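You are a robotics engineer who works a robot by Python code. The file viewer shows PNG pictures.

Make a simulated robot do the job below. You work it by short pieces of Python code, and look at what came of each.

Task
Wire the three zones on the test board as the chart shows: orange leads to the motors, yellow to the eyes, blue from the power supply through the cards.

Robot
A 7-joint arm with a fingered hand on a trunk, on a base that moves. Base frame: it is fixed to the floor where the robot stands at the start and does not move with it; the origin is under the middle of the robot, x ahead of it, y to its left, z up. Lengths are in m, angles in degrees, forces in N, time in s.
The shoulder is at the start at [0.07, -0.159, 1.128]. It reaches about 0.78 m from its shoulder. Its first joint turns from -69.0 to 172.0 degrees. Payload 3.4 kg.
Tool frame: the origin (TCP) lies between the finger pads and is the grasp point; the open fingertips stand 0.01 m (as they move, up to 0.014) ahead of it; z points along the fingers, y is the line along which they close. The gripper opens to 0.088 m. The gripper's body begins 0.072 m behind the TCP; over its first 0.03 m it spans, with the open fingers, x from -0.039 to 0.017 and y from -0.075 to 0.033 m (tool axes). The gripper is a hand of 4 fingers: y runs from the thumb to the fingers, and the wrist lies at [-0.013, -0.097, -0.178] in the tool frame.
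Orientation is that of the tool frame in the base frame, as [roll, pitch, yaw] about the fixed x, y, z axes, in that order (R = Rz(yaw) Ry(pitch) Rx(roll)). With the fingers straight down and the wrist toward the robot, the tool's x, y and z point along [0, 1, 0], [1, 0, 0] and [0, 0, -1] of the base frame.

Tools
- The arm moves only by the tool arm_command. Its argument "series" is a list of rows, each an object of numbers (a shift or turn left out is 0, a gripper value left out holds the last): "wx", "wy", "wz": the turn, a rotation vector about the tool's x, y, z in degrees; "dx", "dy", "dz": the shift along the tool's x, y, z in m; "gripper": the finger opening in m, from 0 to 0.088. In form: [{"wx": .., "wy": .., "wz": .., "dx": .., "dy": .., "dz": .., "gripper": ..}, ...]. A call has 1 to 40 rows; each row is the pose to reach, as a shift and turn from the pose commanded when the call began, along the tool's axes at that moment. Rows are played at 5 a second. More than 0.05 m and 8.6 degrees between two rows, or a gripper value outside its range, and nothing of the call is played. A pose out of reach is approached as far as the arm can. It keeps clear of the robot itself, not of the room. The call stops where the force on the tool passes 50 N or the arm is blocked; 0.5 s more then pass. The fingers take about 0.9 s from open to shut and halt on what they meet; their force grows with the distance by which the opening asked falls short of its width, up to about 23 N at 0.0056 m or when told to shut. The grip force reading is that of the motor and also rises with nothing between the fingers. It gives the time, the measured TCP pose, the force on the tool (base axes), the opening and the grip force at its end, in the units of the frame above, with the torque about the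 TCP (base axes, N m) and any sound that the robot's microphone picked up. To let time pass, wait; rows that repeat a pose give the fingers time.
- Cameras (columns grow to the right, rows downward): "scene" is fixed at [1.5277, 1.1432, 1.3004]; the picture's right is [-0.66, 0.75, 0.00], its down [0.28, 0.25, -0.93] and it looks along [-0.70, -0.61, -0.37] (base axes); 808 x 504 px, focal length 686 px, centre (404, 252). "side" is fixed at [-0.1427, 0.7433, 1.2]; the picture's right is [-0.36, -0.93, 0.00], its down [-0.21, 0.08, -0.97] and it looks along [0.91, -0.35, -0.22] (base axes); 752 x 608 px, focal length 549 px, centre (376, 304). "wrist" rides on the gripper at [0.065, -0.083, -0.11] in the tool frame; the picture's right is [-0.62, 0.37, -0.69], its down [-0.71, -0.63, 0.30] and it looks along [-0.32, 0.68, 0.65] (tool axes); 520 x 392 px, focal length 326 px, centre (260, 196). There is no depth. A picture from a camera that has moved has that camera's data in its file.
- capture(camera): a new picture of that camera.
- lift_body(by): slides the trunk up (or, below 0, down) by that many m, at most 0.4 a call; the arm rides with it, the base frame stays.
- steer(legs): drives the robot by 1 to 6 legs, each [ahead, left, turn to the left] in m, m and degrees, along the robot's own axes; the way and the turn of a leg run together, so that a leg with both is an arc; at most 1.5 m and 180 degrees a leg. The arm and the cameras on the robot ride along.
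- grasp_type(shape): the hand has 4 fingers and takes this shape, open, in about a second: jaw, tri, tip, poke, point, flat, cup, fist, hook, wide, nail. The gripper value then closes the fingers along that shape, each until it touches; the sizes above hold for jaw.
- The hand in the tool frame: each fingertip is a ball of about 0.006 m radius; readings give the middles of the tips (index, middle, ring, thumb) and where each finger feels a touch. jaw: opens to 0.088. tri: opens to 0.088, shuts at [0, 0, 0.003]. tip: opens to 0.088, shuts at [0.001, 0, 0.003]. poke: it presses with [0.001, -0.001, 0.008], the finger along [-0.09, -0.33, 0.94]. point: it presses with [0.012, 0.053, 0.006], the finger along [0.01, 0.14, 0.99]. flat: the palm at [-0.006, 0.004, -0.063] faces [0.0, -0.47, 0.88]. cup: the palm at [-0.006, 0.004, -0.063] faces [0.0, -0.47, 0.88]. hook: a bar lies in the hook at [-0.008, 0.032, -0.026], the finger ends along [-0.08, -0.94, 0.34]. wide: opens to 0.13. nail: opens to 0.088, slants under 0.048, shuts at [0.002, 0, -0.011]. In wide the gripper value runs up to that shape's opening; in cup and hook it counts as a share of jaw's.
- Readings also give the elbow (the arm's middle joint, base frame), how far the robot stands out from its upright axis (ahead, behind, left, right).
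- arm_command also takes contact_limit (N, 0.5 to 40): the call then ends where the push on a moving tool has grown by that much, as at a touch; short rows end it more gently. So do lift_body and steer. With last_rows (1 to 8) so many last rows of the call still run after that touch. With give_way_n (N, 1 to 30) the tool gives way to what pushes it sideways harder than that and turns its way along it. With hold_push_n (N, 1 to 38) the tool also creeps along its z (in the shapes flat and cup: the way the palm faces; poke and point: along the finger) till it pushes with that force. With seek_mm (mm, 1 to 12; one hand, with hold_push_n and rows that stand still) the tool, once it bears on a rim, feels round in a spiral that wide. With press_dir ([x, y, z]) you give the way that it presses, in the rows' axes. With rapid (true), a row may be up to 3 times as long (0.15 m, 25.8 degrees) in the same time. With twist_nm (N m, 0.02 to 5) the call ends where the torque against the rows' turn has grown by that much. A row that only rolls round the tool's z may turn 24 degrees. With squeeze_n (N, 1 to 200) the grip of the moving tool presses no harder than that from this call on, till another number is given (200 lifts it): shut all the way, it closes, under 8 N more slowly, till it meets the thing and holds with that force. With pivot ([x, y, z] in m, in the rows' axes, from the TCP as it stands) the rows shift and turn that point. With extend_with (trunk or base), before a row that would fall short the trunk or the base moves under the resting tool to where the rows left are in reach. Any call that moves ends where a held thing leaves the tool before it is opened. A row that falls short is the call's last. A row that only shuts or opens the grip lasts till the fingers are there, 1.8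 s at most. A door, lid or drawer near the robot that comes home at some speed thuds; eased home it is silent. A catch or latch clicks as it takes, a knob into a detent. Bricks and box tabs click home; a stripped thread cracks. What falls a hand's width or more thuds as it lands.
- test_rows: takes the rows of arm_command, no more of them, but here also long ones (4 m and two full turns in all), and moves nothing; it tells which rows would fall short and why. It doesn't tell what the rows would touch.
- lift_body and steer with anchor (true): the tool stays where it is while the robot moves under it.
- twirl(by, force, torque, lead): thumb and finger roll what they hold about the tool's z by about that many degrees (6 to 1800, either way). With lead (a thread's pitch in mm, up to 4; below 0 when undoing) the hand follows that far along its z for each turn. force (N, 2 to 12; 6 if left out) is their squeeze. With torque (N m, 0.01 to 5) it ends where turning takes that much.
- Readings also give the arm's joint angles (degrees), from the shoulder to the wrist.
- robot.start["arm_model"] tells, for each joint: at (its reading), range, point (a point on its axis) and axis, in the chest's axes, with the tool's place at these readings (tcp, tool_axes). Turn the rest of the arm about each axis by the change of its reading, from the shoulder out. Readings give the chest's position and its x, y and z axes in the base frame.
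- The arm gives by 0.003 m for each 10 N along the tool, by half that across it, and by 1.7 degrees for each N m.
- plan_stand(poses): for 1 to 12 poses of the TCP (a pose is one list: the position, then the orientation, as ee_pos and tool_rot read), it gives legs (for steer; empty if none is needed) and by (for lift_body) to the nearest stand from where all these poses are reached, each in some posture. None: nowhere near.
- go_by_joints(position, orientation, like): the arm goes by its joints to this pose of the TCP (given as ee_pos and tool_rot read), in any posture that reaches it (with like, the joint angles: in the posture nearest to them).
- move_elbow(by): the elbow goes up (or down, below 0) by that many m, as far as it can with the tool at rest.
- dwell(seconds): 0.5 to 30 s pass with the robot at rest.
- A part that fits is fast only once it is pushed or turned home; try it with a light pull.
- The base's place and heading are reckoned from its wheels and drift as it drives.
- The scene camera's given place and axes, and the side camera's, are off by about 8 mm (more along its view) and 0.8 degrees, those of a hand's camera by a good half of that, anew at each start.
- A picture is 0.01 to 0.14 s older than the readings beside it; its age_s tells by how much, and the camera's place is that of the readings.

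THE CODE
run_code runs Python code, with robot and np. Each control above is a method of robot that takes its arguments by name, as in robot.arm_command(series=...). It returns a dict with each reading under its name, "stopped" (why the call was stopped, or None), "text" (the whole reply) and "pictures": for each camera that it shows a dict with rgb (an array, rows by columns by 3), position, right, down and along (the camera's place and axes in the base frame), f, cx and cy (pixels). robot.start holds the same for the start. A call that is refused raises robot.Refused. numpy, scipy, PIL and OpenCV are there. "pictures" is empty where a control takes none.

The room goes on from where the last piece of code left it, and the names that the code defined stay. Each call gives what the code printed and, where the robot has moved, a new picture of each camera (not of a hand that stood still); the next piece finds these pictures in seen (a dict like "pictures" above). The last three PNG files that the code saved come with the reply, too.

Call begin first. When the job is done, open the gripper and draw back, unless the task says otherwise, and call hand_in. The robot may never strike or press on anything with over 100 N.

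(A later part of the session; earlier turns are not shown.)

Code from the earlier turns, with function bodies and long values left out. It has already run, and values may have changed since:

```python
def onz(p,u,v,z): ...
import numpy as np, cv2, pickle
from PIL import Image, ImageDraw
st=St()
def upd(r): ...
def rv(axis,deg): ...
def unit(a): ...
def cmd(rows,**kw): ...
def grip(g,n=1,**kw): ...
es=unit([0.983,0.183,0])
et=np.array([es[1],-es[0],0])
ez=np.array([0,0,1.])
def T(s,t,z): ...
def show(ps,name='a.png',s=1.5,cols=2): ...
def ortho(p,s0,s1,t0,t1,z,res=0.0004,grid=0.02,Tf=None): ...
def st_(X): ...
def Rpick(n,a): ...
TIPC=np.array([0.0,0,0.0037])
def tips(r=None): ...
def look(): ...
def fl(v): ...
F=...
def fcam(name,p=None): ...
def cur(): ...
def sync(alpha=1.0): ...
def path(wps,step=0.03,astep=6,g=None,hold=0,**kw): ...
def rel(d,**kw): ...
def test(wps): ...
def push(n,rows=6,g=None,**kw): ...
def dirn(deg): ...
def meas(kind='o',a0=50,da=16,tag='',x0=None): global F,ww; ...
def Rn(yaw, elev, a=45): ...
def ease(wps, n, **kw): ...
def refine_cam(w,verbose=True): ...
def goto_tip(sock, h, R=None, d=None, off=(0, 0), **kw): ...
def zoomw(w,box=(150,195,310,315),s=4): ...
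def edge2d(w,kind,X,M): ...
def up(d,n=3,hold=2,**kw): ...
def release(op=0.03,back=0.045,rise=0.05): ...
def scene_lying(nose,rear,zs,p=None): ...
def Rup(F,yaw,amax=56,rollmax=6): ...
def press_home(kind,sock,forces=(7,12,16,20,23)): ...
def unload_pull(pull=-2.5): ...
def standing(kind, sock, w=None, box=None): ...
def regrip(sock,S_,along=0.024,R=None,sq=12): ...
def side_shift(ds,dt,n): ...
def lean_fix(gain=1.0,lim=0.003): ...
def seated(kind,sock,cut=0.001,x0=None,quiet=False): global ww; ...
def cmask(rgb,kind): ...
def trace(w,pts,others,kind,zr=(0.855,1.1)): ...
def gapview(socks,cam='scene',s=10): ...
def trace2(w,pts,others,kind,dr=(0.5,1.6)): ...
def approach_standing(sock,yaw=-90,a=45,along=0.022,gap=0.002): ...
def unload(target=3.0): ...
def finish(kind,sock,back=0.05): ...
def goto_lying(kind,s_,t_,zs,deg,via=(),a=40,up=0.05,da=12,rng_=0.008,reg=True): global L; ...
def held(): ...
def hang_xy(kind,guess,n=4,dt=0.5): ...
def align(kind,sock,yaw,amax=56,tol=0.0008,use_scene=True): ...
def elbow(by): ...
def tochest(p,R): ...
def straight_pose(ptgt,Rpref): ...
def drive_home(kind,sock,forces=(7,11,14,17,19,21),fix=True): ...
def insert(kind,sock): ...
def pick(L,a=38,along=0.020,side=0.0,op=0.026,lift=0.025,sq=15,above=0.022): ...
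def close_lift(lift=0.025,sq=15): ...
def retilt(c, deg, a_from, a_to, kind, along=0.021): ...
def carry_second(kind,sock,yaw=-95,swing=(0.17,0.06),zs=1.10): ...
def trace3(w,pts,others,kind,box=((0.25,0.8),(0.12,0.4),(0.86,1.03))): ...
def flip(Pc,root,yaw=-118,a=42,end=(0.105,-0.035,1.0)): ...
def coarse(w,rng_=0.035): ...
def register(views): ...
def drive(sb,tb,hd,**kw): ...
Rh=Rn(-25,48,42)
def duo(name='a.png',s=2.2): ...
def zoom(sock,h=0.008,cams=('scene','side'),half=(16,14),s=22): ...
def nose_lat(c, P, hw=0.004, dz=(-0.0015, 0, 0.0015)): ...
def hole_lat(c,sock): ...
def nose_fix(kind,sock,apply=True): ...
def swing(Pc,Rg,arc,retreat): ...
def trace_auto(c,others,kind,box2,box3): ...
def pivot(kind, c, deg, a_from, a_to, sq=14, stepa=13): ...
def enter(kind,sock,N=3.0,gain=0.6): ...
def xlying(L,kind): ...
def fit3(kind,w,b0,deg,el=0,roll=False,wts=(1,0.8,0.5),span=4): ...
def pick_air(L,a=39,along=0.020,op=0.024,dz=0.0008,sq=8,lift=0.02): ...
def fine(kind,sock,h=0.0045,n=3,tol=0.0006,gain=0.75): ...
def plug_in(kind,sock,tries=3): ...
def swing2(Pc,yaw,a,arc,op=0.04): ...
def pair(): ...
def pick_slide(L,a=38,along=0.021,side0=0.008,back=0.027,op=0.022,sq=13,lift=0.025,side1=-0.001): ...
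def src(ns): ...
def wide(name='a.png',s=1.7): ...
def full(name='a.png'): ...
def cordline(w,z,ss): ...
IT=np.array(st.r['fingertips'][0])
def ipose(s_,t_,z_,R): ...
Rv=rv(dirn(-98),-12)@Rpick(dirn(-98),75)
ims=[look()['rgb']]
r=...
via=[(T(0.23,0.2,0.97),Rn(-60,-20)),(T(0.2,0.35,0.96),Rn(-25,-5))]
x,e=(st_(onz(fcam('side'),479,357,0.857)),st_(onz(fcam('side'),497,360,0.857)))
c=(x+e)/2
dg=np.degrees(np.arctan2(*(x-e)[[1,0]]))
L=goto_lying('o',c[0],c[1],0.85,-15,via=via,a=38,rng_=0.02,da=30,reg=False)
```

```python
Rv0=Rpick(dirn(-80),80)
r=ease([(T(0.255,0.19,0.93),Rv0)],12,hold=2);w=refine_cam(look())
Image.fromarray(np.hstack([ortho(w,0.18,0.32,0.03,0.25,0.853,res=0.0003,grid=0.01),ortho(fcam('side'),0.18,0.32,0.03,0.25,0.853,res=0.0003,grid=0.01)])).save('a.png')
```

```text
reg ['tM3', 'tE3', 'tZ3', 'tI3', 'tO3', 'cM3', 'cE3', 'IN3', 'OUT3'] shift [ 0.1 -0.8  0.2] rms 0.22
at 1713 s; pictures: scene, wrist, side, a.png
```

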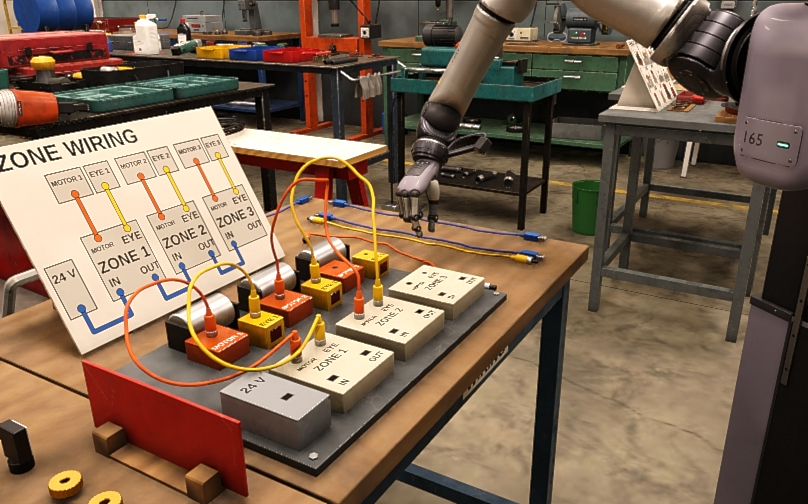

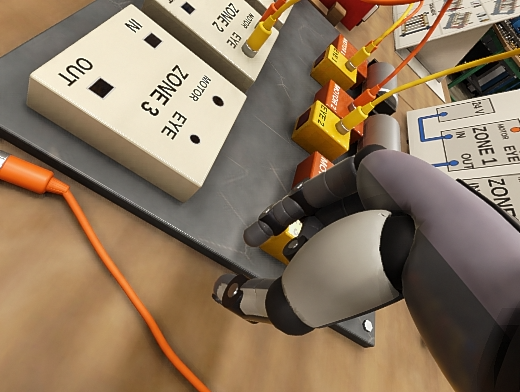

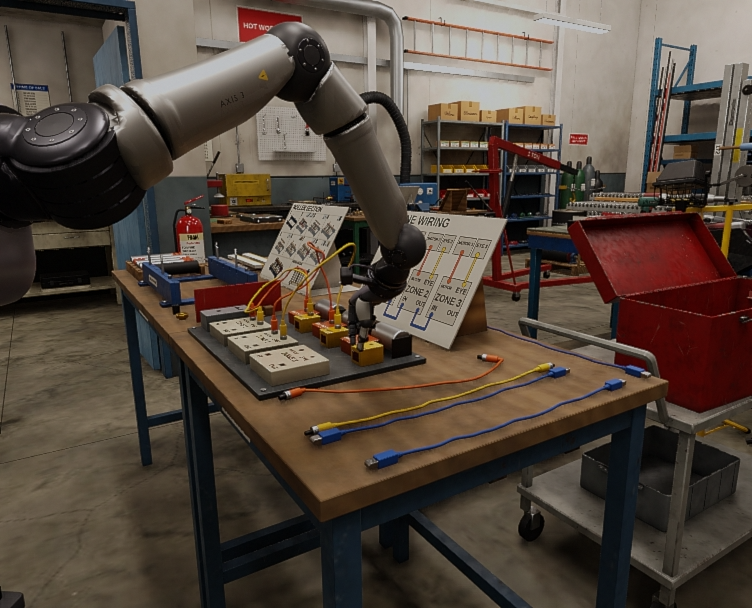

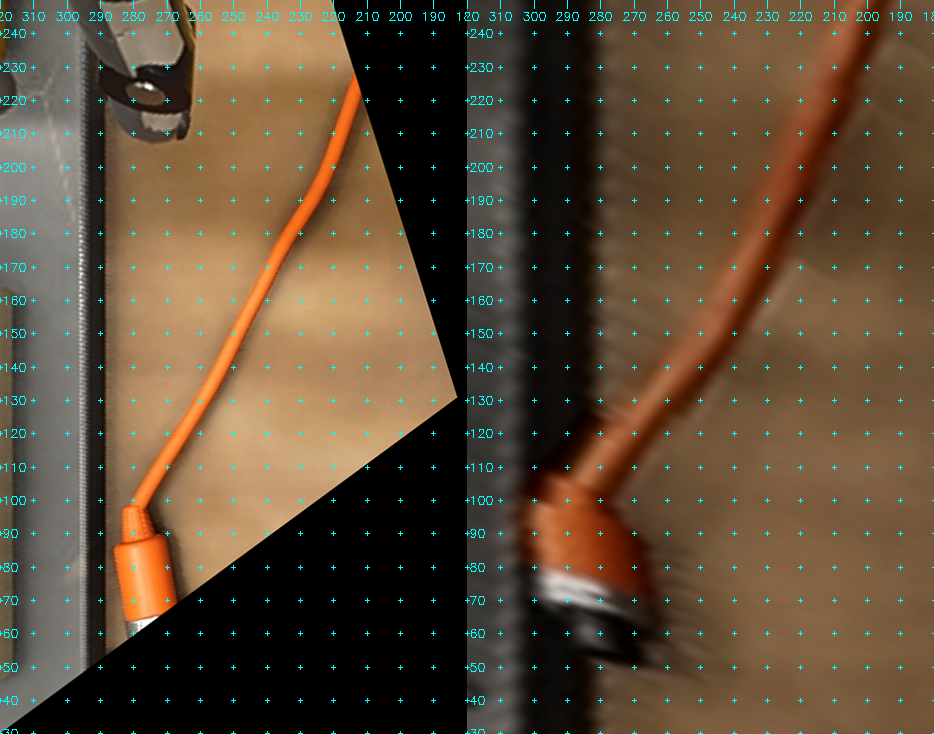

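```python
Rc=Rpick(dirn(-61),80);c=T(0.2575,0.1305,0.857)
grip(0.013)
r=ease([(c-Rc@TIPC+0.02*ez,Rc)],12);r=path([(c-Rc@TIPC+0.003*ez,Rc)],step=0.005,contact_limit=4,hold=1)
r=push(2,7);print(r['stopped'],np.round(tips()[[0,3]],4))
ims=[look()['rgb']]
r=push(2,5,g=0.0,squeeze_n=6);r=rel([0,0,0.004],step=0.002,hold=2);print(r.get('touch'),r['gripper_width'],np.round(tips()[[0,3]],4))
ims.append(look()['rgb'])
p,R=cur();R2=Rpick(dirn(-80),80)
r=path([(T(0.21,0.128,0.861)-R2@TIPC,R2)],step=0.005,astep=3,hold=2,contact_limit=3);print(r['stopped'])
ims.append(look()['rgb']);show(ims,s=1,cols=3)
```

```text
None [[0.2717 0.1364 0.8564]
 [0.2474 0.1249 0.8578]]
None 0.0004 [[0.2621 0.1318 0.8588]
 [0.2497 0.1268 0.8601]]
None
at 1726 s; pictures: scene, wrist, side, a.png
```

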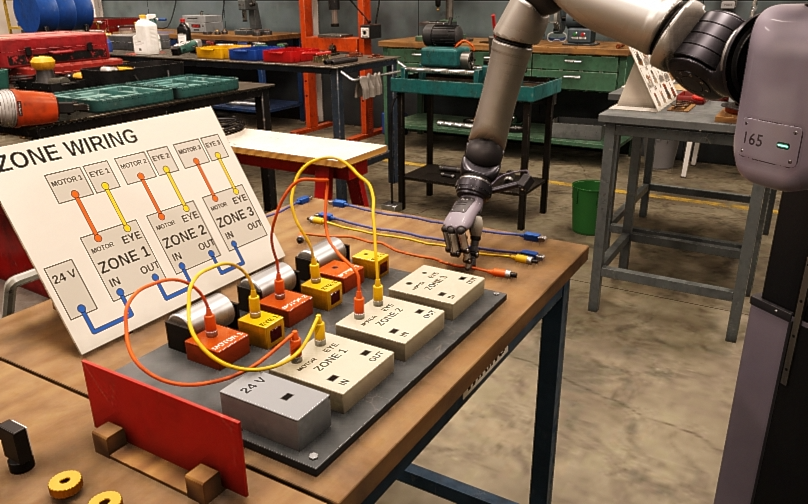

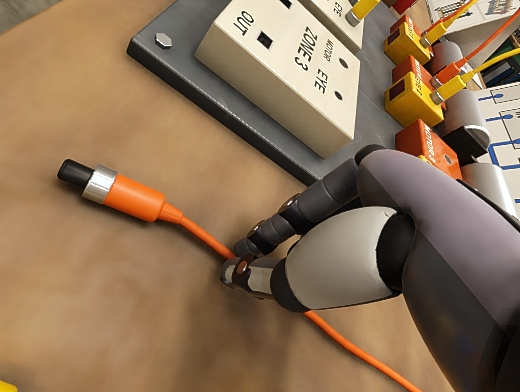

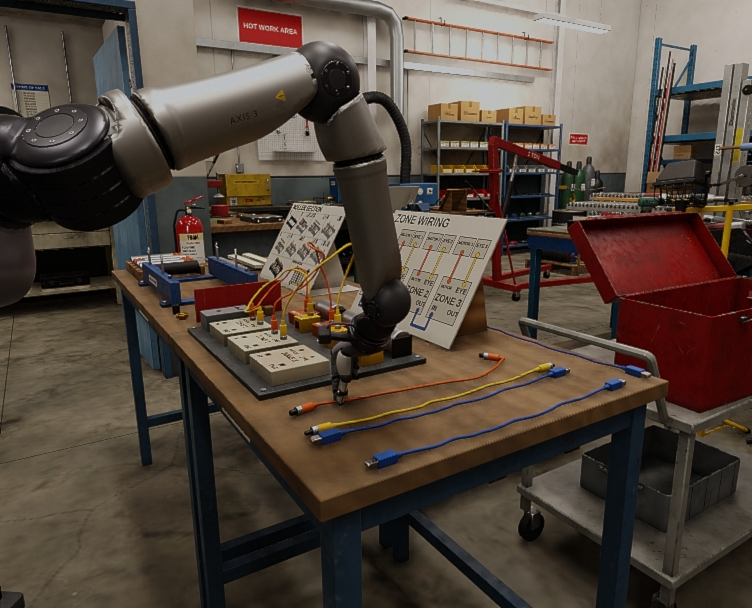

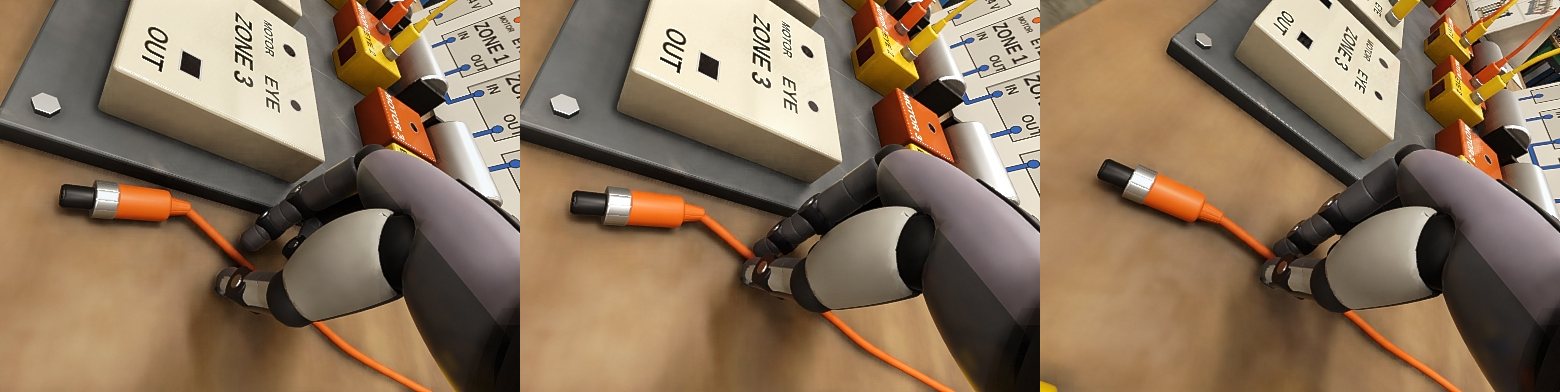

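```python
r=rel([0,0,-0.003],step=0.003);r=cmd([{'gripper':0.02}]*3);sync();r=up(0.035,4,2)
w=refine_cam(look());r=upd(robot.dwell(seconds=1.5))
s_,t_,dg=0.21,0.07,-95
x,e=(st_(onz(fcam('side'),291,412,0.857)),0)
Image.fromarray(np.hstack([ortho(look(),0.14,0.30,0.02,0.2,0.857,res=0.0003,grid=0.01),ortho(fcam('side'),0.14,0.30,0.02,0.2,0.857,res=0.0003,grid=0.01)])).save('a.png')
```

```text
reg ['tM3', 'tE3', 'tZ3', 'tI3', 'tO3', 'cM3', 'cE3', 'IN3', 'OUT3'] shift [ 1.  -0.6  0.3] rms 0.21
at 1731 s; pictures: scene, wrist, side, a.png
```

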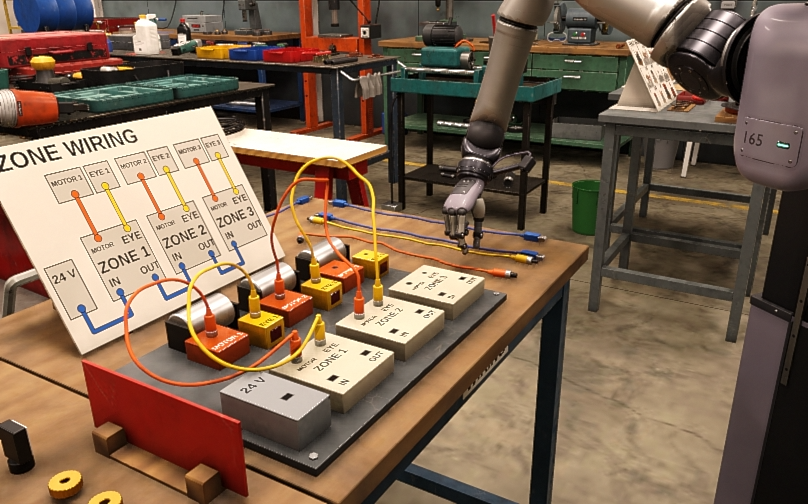

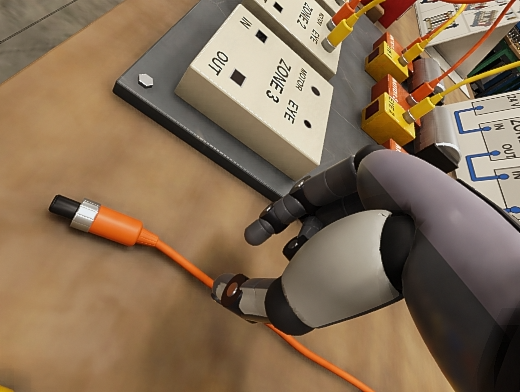

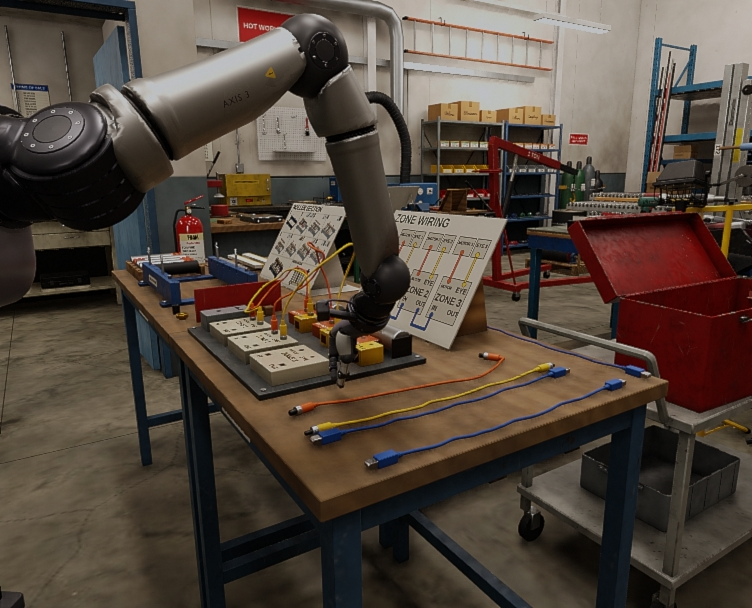

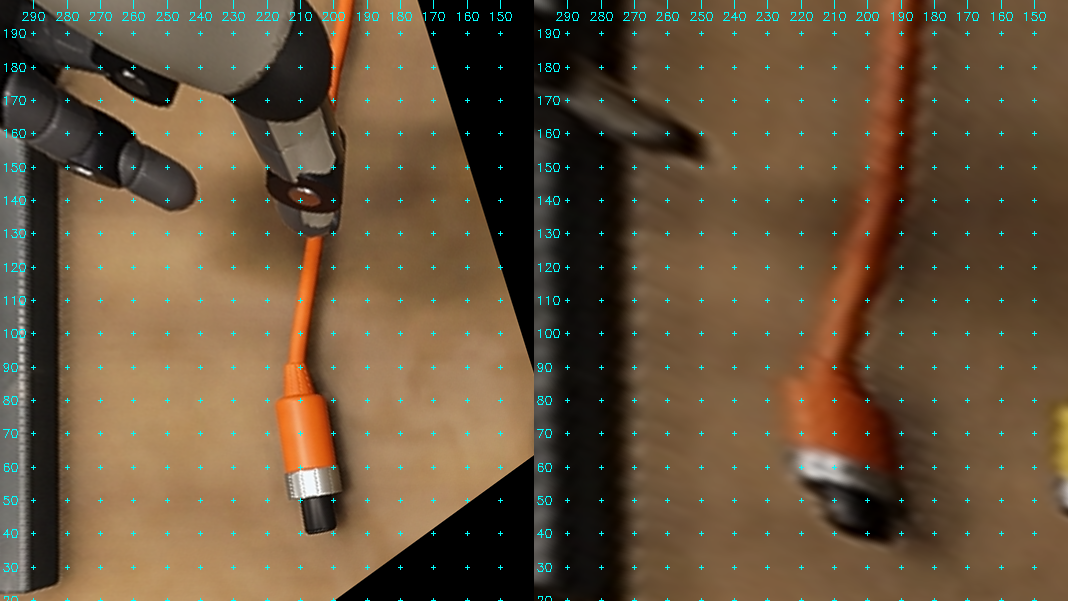

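```python
def pick2(L,a=37,along=0.0215,side=0.0,op=0.022,lift=0.025,sq=12,above=0.022,N=4,roll=1.5):
    n=unit(L['n']*[1,1,0]);R=rv(n,-roll)@Rpick(n,a);c=L['X']-along*L['n']+side*R[:,1]
    tx=test([(c-R@TIPC+above*ez,R),(c-R@TIPC,R)])
    if tx!='ok': print(tx);return False
    grip(op)
    r=path([(c-R@TIPC+above*ez,R)],step=0.012)
    r=path([(c-R@TIPC+0.0025*ez,R)],step=0.004,contact_limit=5)
    if r['stopped']:
        print('early touch',np.round(tips()[[0,3],2],4),r.get('touch'))
        if tips()[[0,3],2].min()-c[2]>0.005: return False
    r=push(N,10);print('down',np.round(tips()[[0,3]],4),r.get('mean force'),[t_ is not None for t_ in r.get('touch',[])])
    if tips()[[0,3],2].mean()-c[2]>0.003: print('not down');return False
    r=push(N,5,g=0.0,squeeze_n=6);print('shut',np.round(tips()[[0,3],2],4),r['gripper_width'],r['gripper_force'])
    r=cmd([{'gripper':0.0}]*3,squeeze_n=min(sq,10))
    r=rel([0,0,lift],step=0.006)
    if r['stopped']: return False
    r=cmd([{'gripper':0.0}]*3,squeeze_n=sq);print('lifted',r['gripper_width'],r['gripper_force'],r.get('touch'))
    return held()
L=goto_lying('o',0.208,0.067,0.85,-98,a=38,rng_=0.006,da=10)
if L and L['score']>60:
    ok=pick2(L);print(ok)
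    im=meas('o',a0=42);show([im],'b.png',s=1)
```

```text
reg ['tI3', 'tO3', 'cM3', 'IN3', 'OUT3'] shift [ 0.3 -0.3  0.1] rms 0.17
lying [ 208.9   66.2 -100.4    1.5    0.    -0. ] score 84
down [[0.2289 0.0717 0.8574]
 [0.195  0.0777 0.859 ]] [-0.06, -0.96, 3.16] [False, False, False, True]
shut [0.857  0.8579] 0.0102 5.9
lifted 0.0091 5.4 [[-0.0001, 0.0073, 0.0037], None, None, [0.0008, -0.0064, 0.0032]]
True
 [41.5 -3.7 -0.3 23.2 -1.6  0.2] 97 tip [0.2085 0.0391 0.8834] n s,t,z [-0.117 -0.99   0.078]
at 1745 s; pictures: scene, wrist, side, b.png
```

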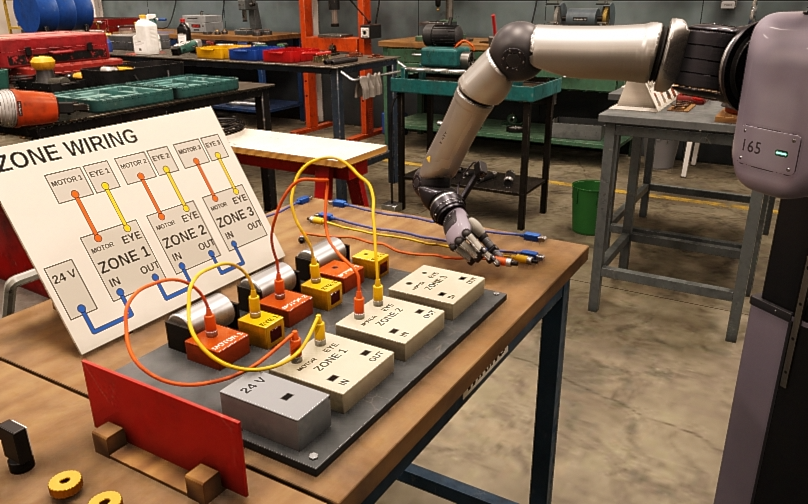

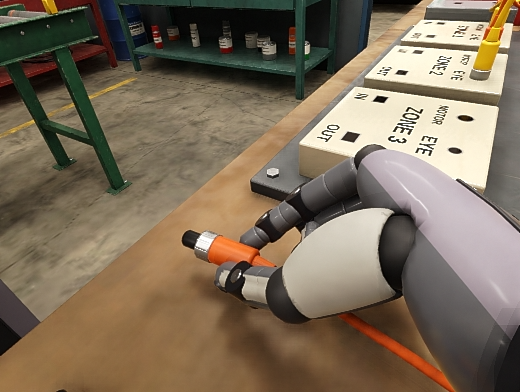

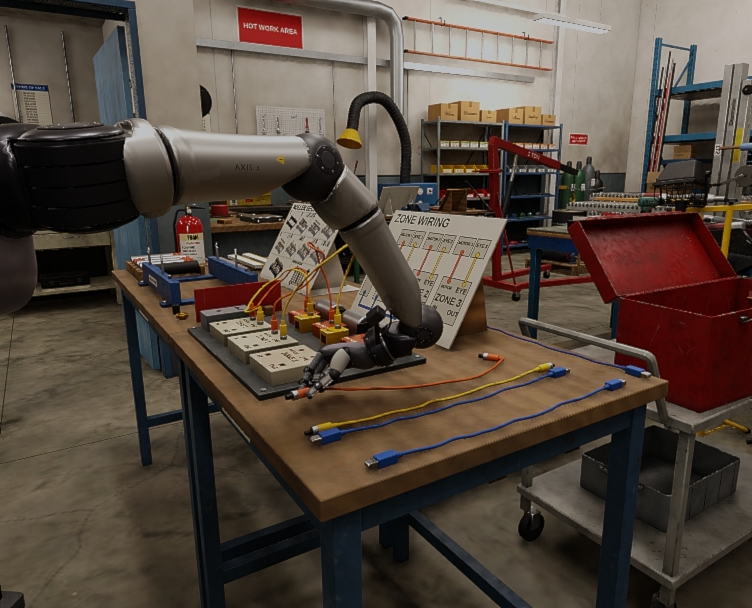

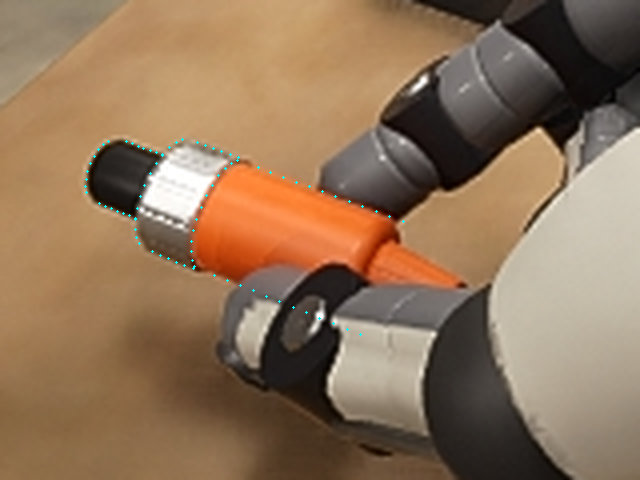

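```python
s=0.21
wps=[(T(s,0.14,1.03),Rn(-88,5)),(T(s+.01,0.17,1.18),Rn(-55,25)),(T(s+.02,0.17,1.32),Rh),(T(0.235,0.10,1.385),Rh)];tx=test(wps);print(tx)
if tx=='ok':
    r=ease(wps,50,hold=0) if False else None
    r=ease(wps[:2],22);print(r['stopped'],r['gripper_width'],r['gripper_force']);meas('o',x0=F['x'],a0=F['x'][0])
    r=ease(wps[2:],30,hold=0);print(r['stopped'],held(),[int(a) for a in r['joint angles']])
    r=upd(robot.dwell(seconds=4));print(r['gripper_width'],r['gripper_force'],r.get('touch'));im=meas('o',x0=F['x'],a0=F['x'][0]);show([im],'b.png',s=1)
full()
```

```text
ok
None 0.0091 5.7
 [45.2 -4.6 -0.1 23.6 -2.   0. ] 97 tip [0.2423 0.1441 1.1923] n s,t,z [ 0.583 -0.692  0.425]
None True [170, -1, -73, 120, -81, 104, 152]
0.0059 5.7 [[0.0004, 0.0083, 0.0056], None, None, [0.0008, -0.0057, 0.0042]]
 [49.4 -4.7  0.8 24.1 -2.2  0.6] 77 tip [0.2593 0.0927 1.4128] n s,t,z [ 0.547 -0.168  0.82 ]
at 1763 s; pictures: scene, wrist, side, b.png, a.png
```

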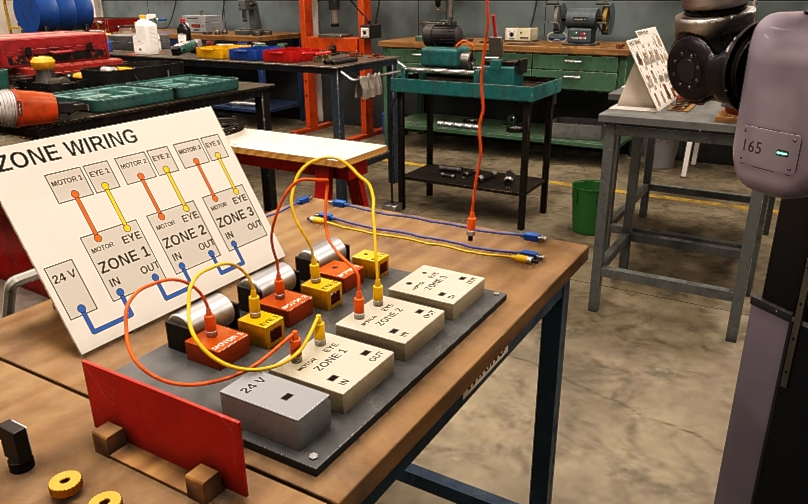

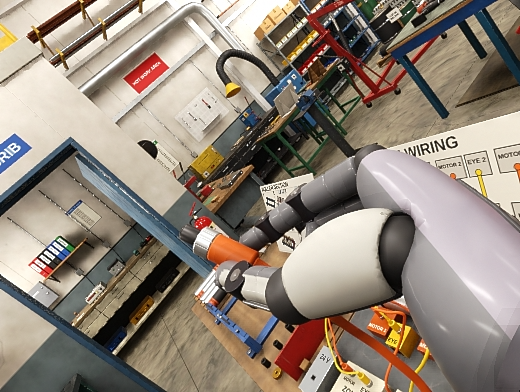

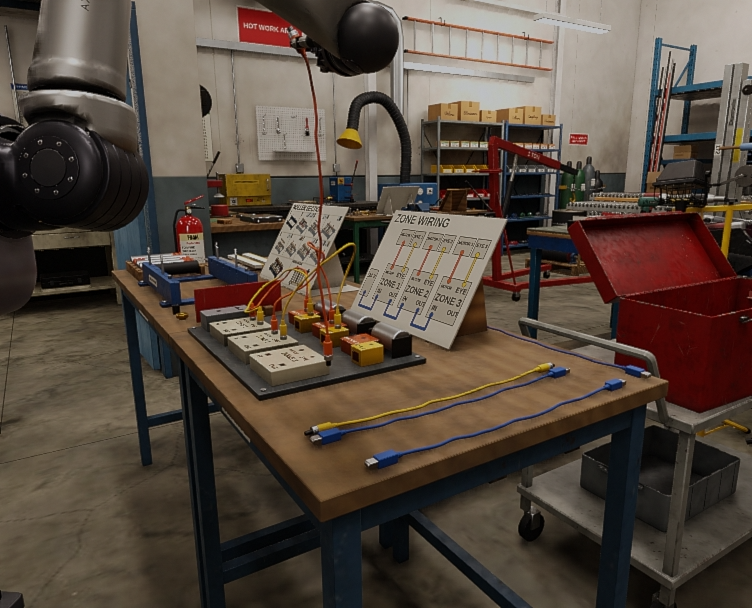

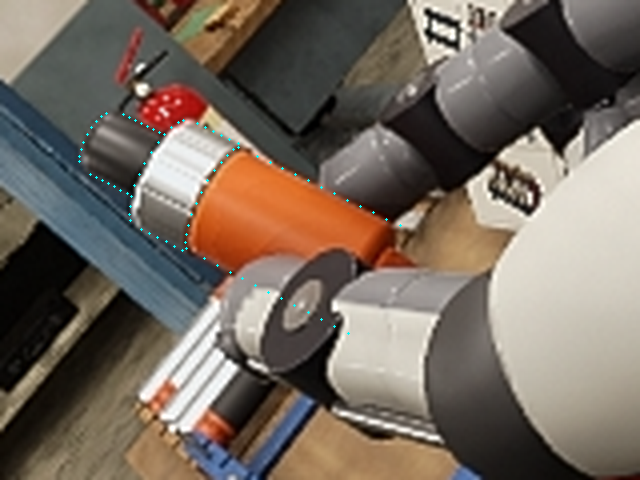

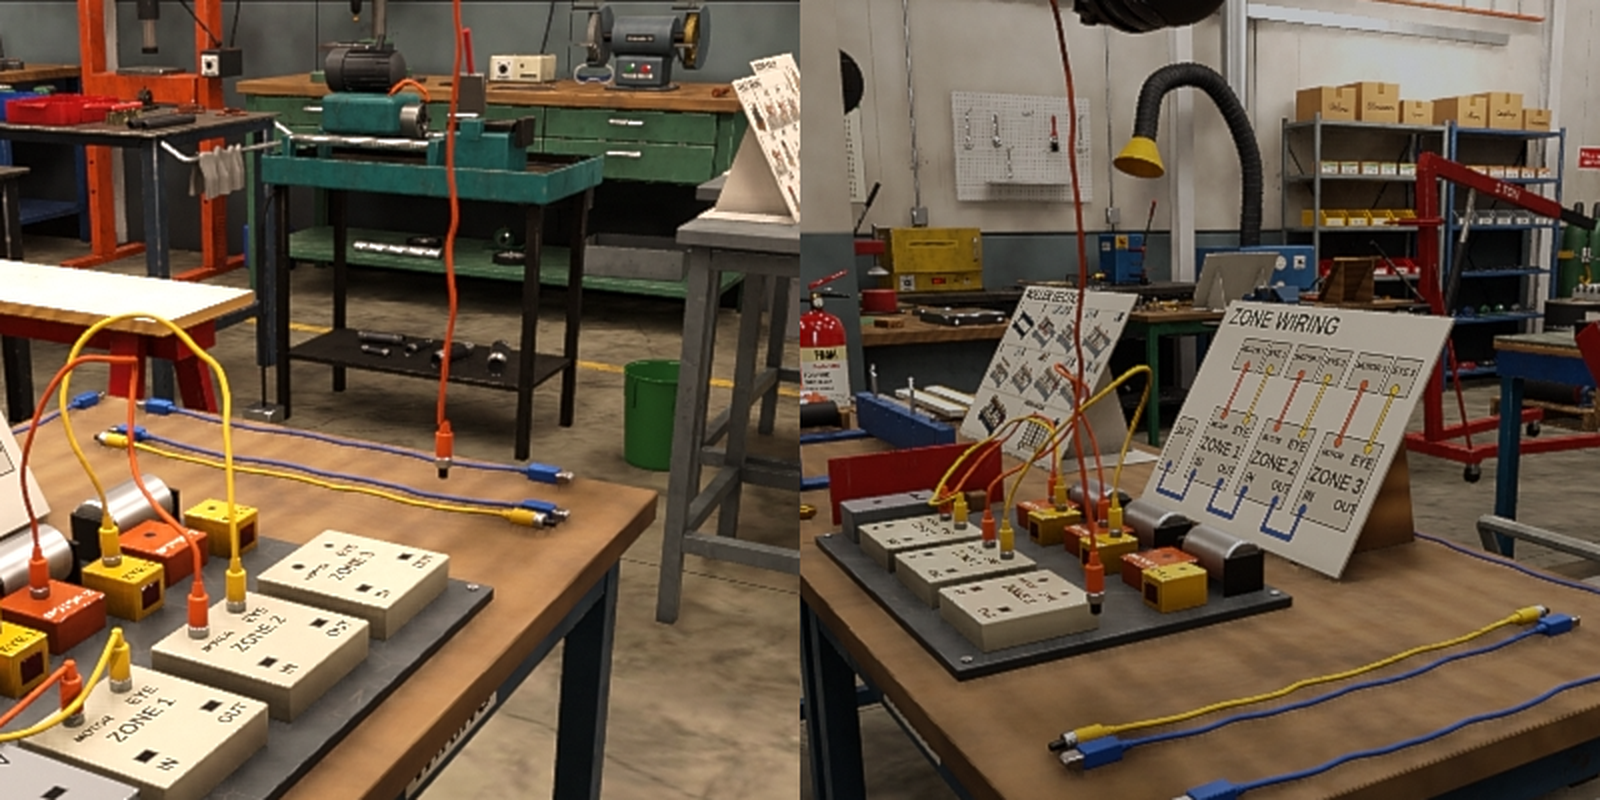

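```python
r=ease([(T(0.238,0.04,1.35),Rh)],14,hold=3)
r=ease([(T(0.238,0.04,1.326),Rh)],7,hold=1)
r=ease([(T(0.238,0.24,1.245),Rh)],24,hold=2);print(r['stopped'],r.get('touch'),r['gripper_width'],r['gripper_force'],[int(a) for a in r['joint angles']])
im=meas('o',x0=F['x'],a0=F['x'][0]);show([im],'b.png',s=1);full()
```

```text
None [[0.0006, 0.0073, 0.0035], None, None, [0.0013, -0.007, 0.0046]] 0.0084 5.4 [148, 31, -59, 93, -75, 100, 140]
 [47.9 -4.2  0.7 23.6 -2.2 -0.4] 97 tip [0.2619 0.2321 1.2707] n s,t,z [ 0.562 -0.181  0.807]
at 1778 s; pictures: scene, wrist, side, b.png, a.png
```

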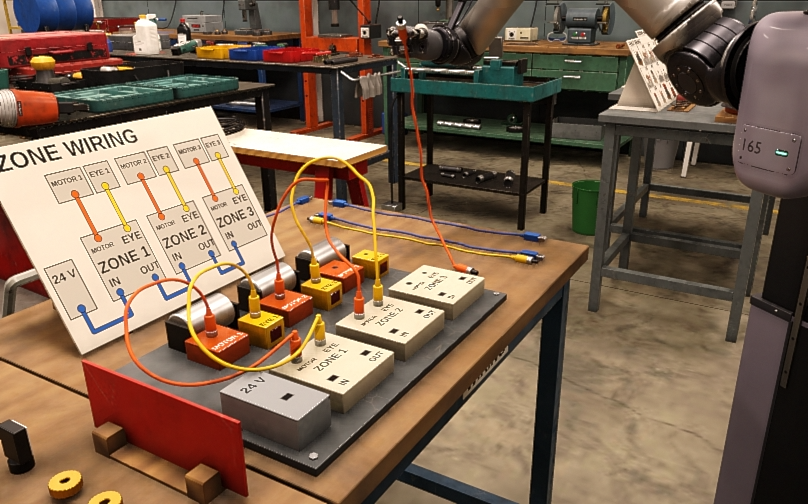

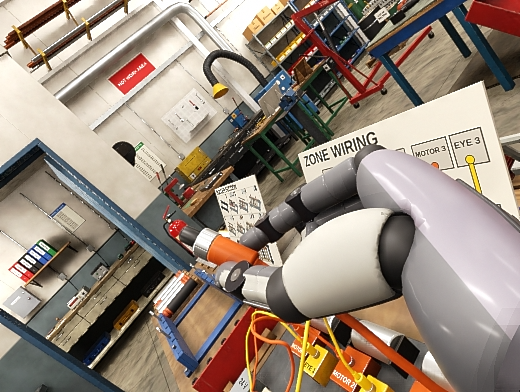

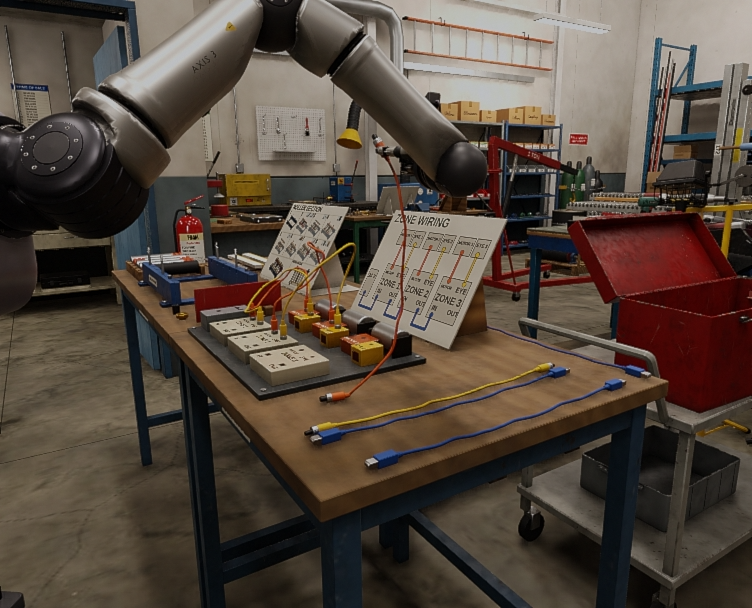

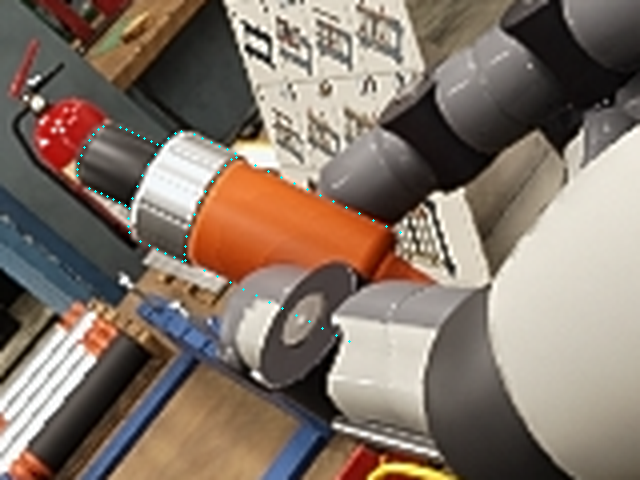

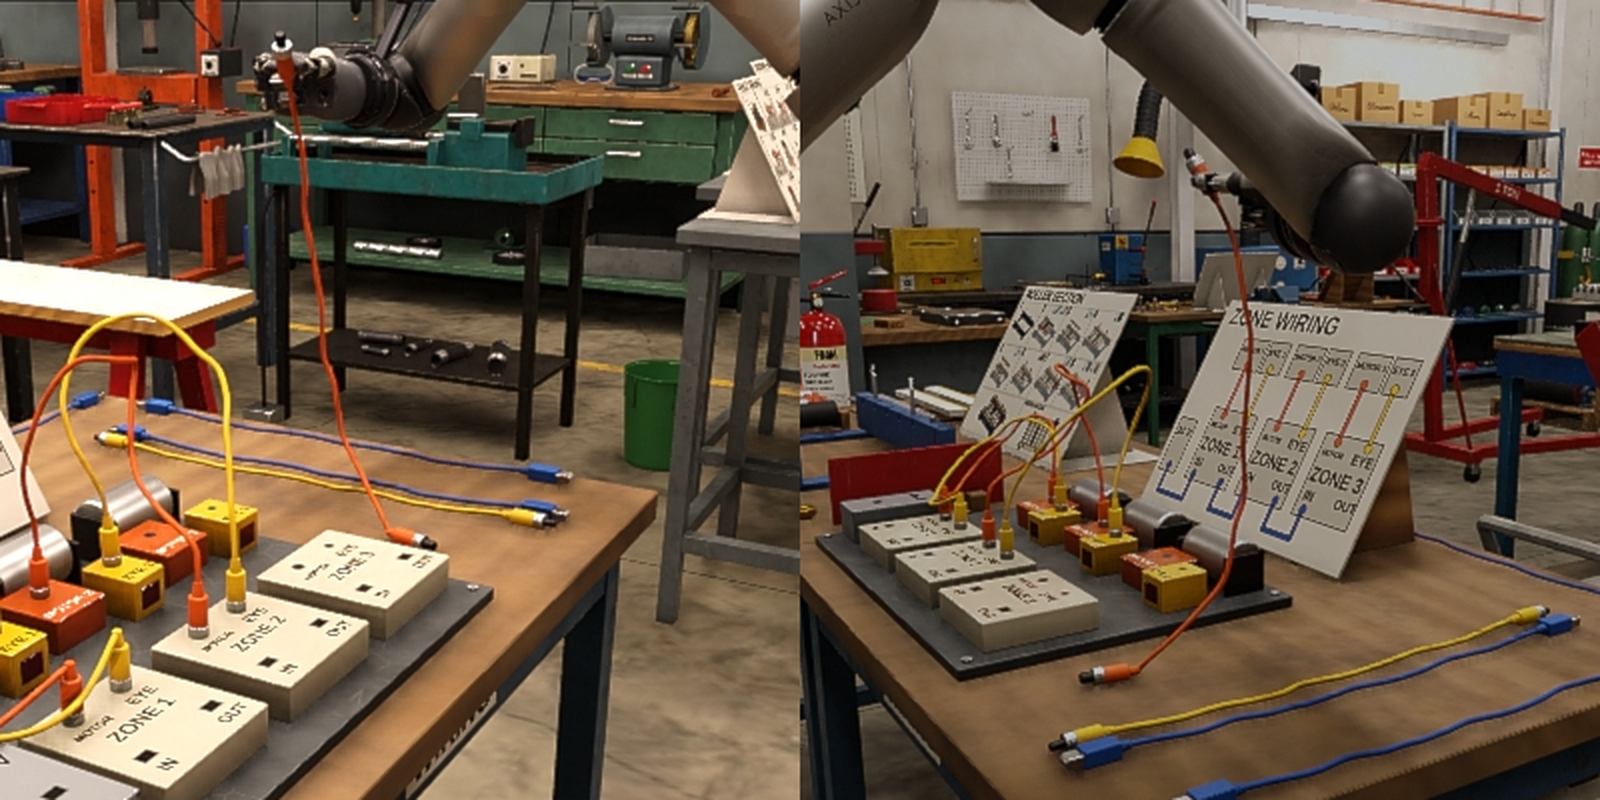

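```python
st1=[(T(0.28,0.27,1.17),Rn(-42,22,47)),(T(0.305,0.275,1.10),Rn(-58,-5,47))]
st2=[(T(0.315,0.275,1.04),Rn(-72,-35,47))];st3=[(T(0.32,0.275,0.99),Rn(-82,-62,47))]
tx=test(st1+st2+st3);print(tx)
if tx=='ok':
    for wp,n in((st1,24),(st2,14),(st3,14)):
        r=ease(wp,n,hold=1);print(r['stopped'],r.get('touch'),r['gripper_width'],r['gripper_force'],[int(a) for a in r['joint angles']])
        if not held(): break
        im=meas('o',x0=F['x'],a0=F['x'][0])
        if F['x'][4]<-2.9 or abs(F['x'][1])>10: break
    show([im],'b.png',s=1)
duo()
```

```text
ok
None [[0.0006, 0.0065, 0.0042], None, None, [0.0011, -0.007, 0.0042]] 0.0084 5.4 [119, 27, -54, 56, -94, 91, 116]
 [54.4 -3.2  0.2 23.3 -2.1 -0.4] 107 tip [0.3265 0.2457 1.096 ] n s,t,z [ 0.578 -0.815  0.046]
None [[0.0003, 0.0067, 0.0033], None, None, [0.001, -0.0064, 0.0042]] 0.0084 5.5 [118, 13, -55, 73, -94, 73, 82]
 [57.5 -3.2  0.8 23.4 -2.7 -0.4] 105 tip [0.3261 0.2458 1.0206] n s,t,z [ 0.334 -0.847 -0.414]
None [[0.0005, 0.0068, 0.0038], None, None, [-0.0001, -0.0074, 0.0034]] 0.0075 5.7 [118, 4, -50, 92, -74, 55, 41]
 [60.4 -1.4  0.4 23.  -3.2 -0.2] 112 tip [0.3233 0.2557 0.9593] n s,t,z [ 0.12  -0.652 -0.749]
at 1789 s; pictures: scene, wrist, side, b.png, a.png
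```

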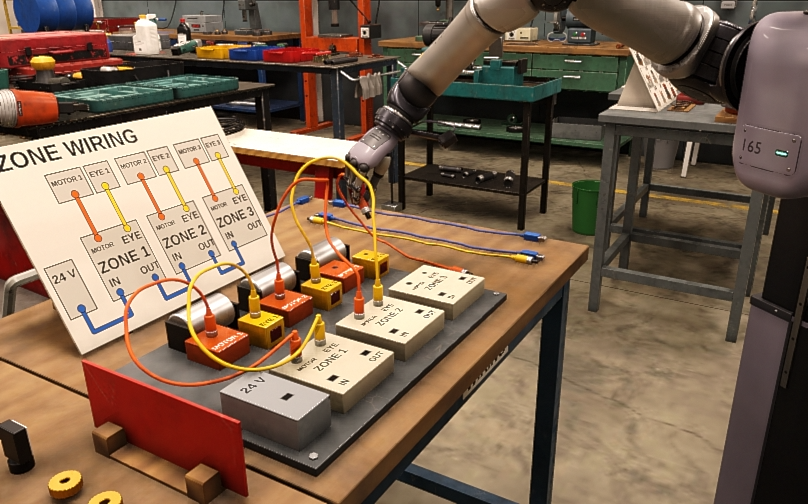

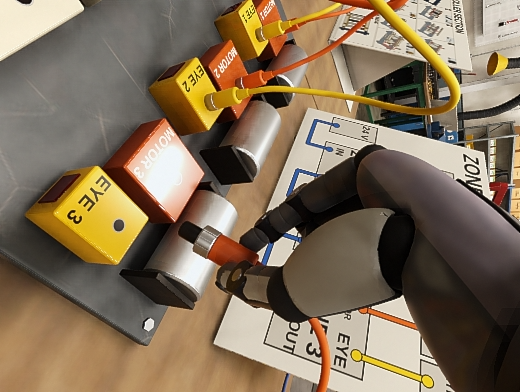

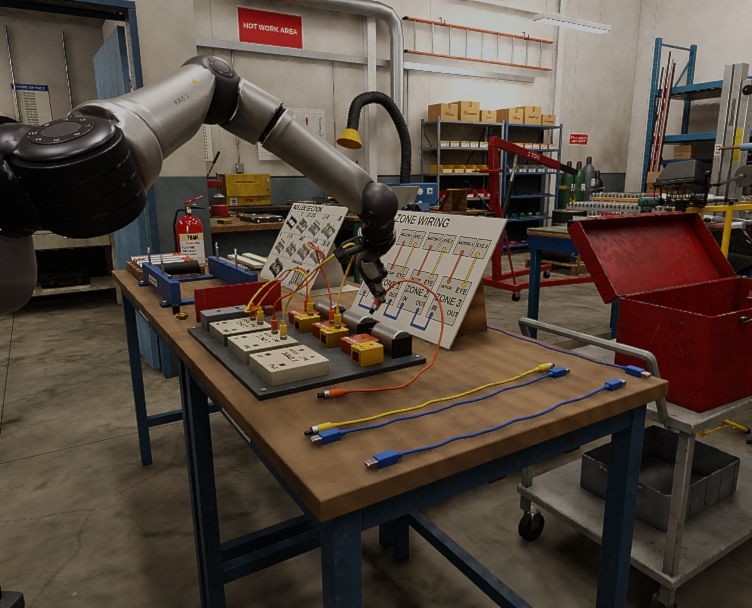

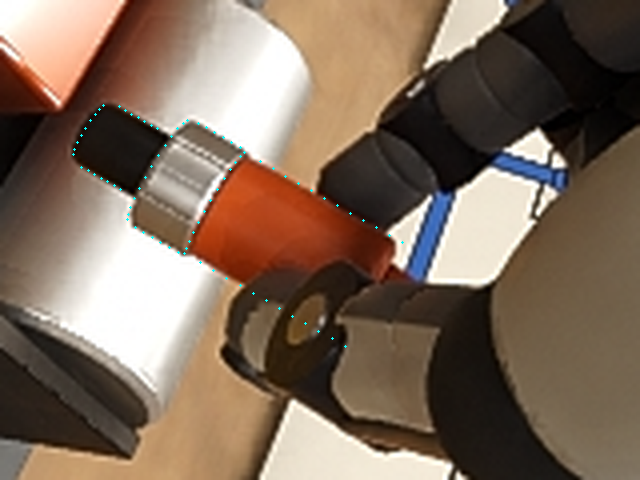

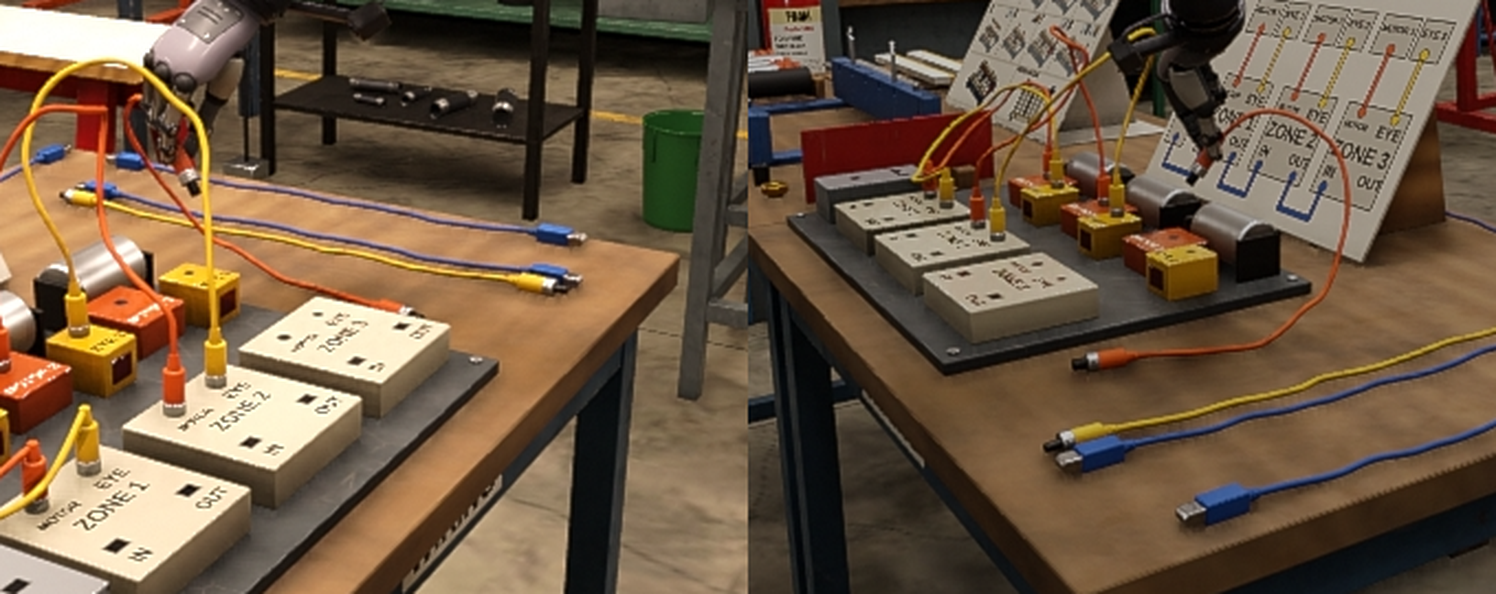

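```python
w=refine_cam(look())
Image.fromarray(np.hstack([ortho(w,0.28,0.38,0.21,0.36,0.896,res=0.00025,grid=0.01),ortho(w,0.28,0.38,0.21,0.36,0.905,res=0.00025,grid=0.01)])).save('a.png')
print(np.round(st.r['fingertips'],4))
```

```text
reg ['bE3', 'bE2', 'E3'] shift [-0.2 -0.9 -0.1] rms 0.4
[[ 0.0006  0.0096  0.0034]
 [-0.0074 -0.0025 -0.0492]
 [-0.0211 -0.0043 -0.0556]
 [ 0.0007 -0.0104  0.0027]]
at 1789 s; pictures: a.png
```

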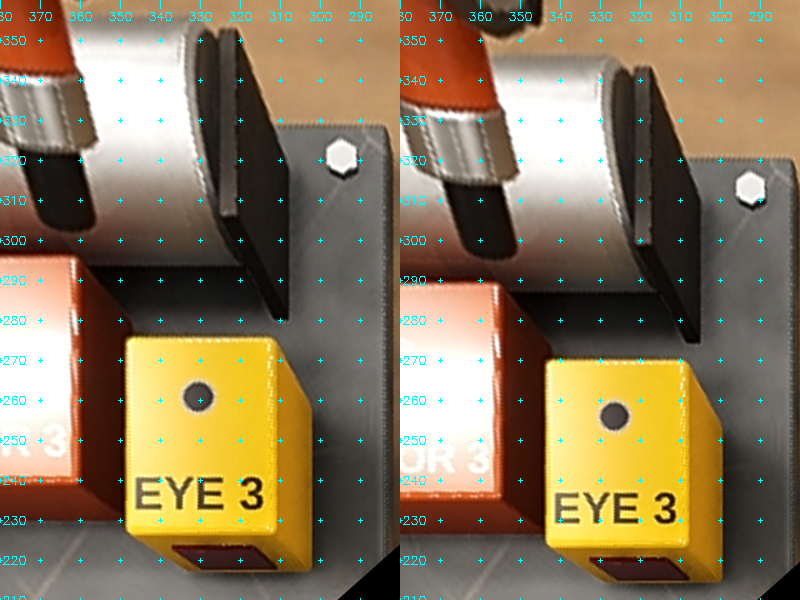

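```python
cc=T(0.3133,0.2728,0.896+0.0072);hd=-38;n=dirn(hd)
R1=Rpick(n,58);R2=Rpick(n,38)
tx=test([(cc-R1@TIPC+0.022*ez,R1),(cc-R1@TIPC,R1),(cc-R2@TIPC,R2),(cc-R2@TIPC+0.02*ez,R2)]);print(tx)
if tx=='ok':
    r=ease([(T(0.305,0.275,0.95),Rn(-60,-25,58)),(cc-R1@TIPC+0.015*ez,R1)],22,hold=1);print(r['stopped'],r.get('touch'),r['gripper_width'])
    if held():
        im=meas('o',x0=F['x'],a0=F['x'][0]);show([im],'b.png',s=1);print(np.round(tips(),4))
duo()
```

```text
ok
None [[0.0004, 0.0068, 0.0041], None, None, [-0.0008, -0.0064, 0.0038]] 0.0091
 [61.1  1.7  0.9 23.  -2.1 -0.3] 94 tip [0.3392 0.2508 0.9178] n s,t,z [ 0.768 -0.638  0.055]
[[0.3191 0.2801 0.9171]
 [0.2844 0.292  0.9575]
 [0.2714 0.2998 0.9556]
 [0.3057 0.2644 0.9181]]
at 1794 s; pictures: scene, wrist, side, b.png, a.png
```

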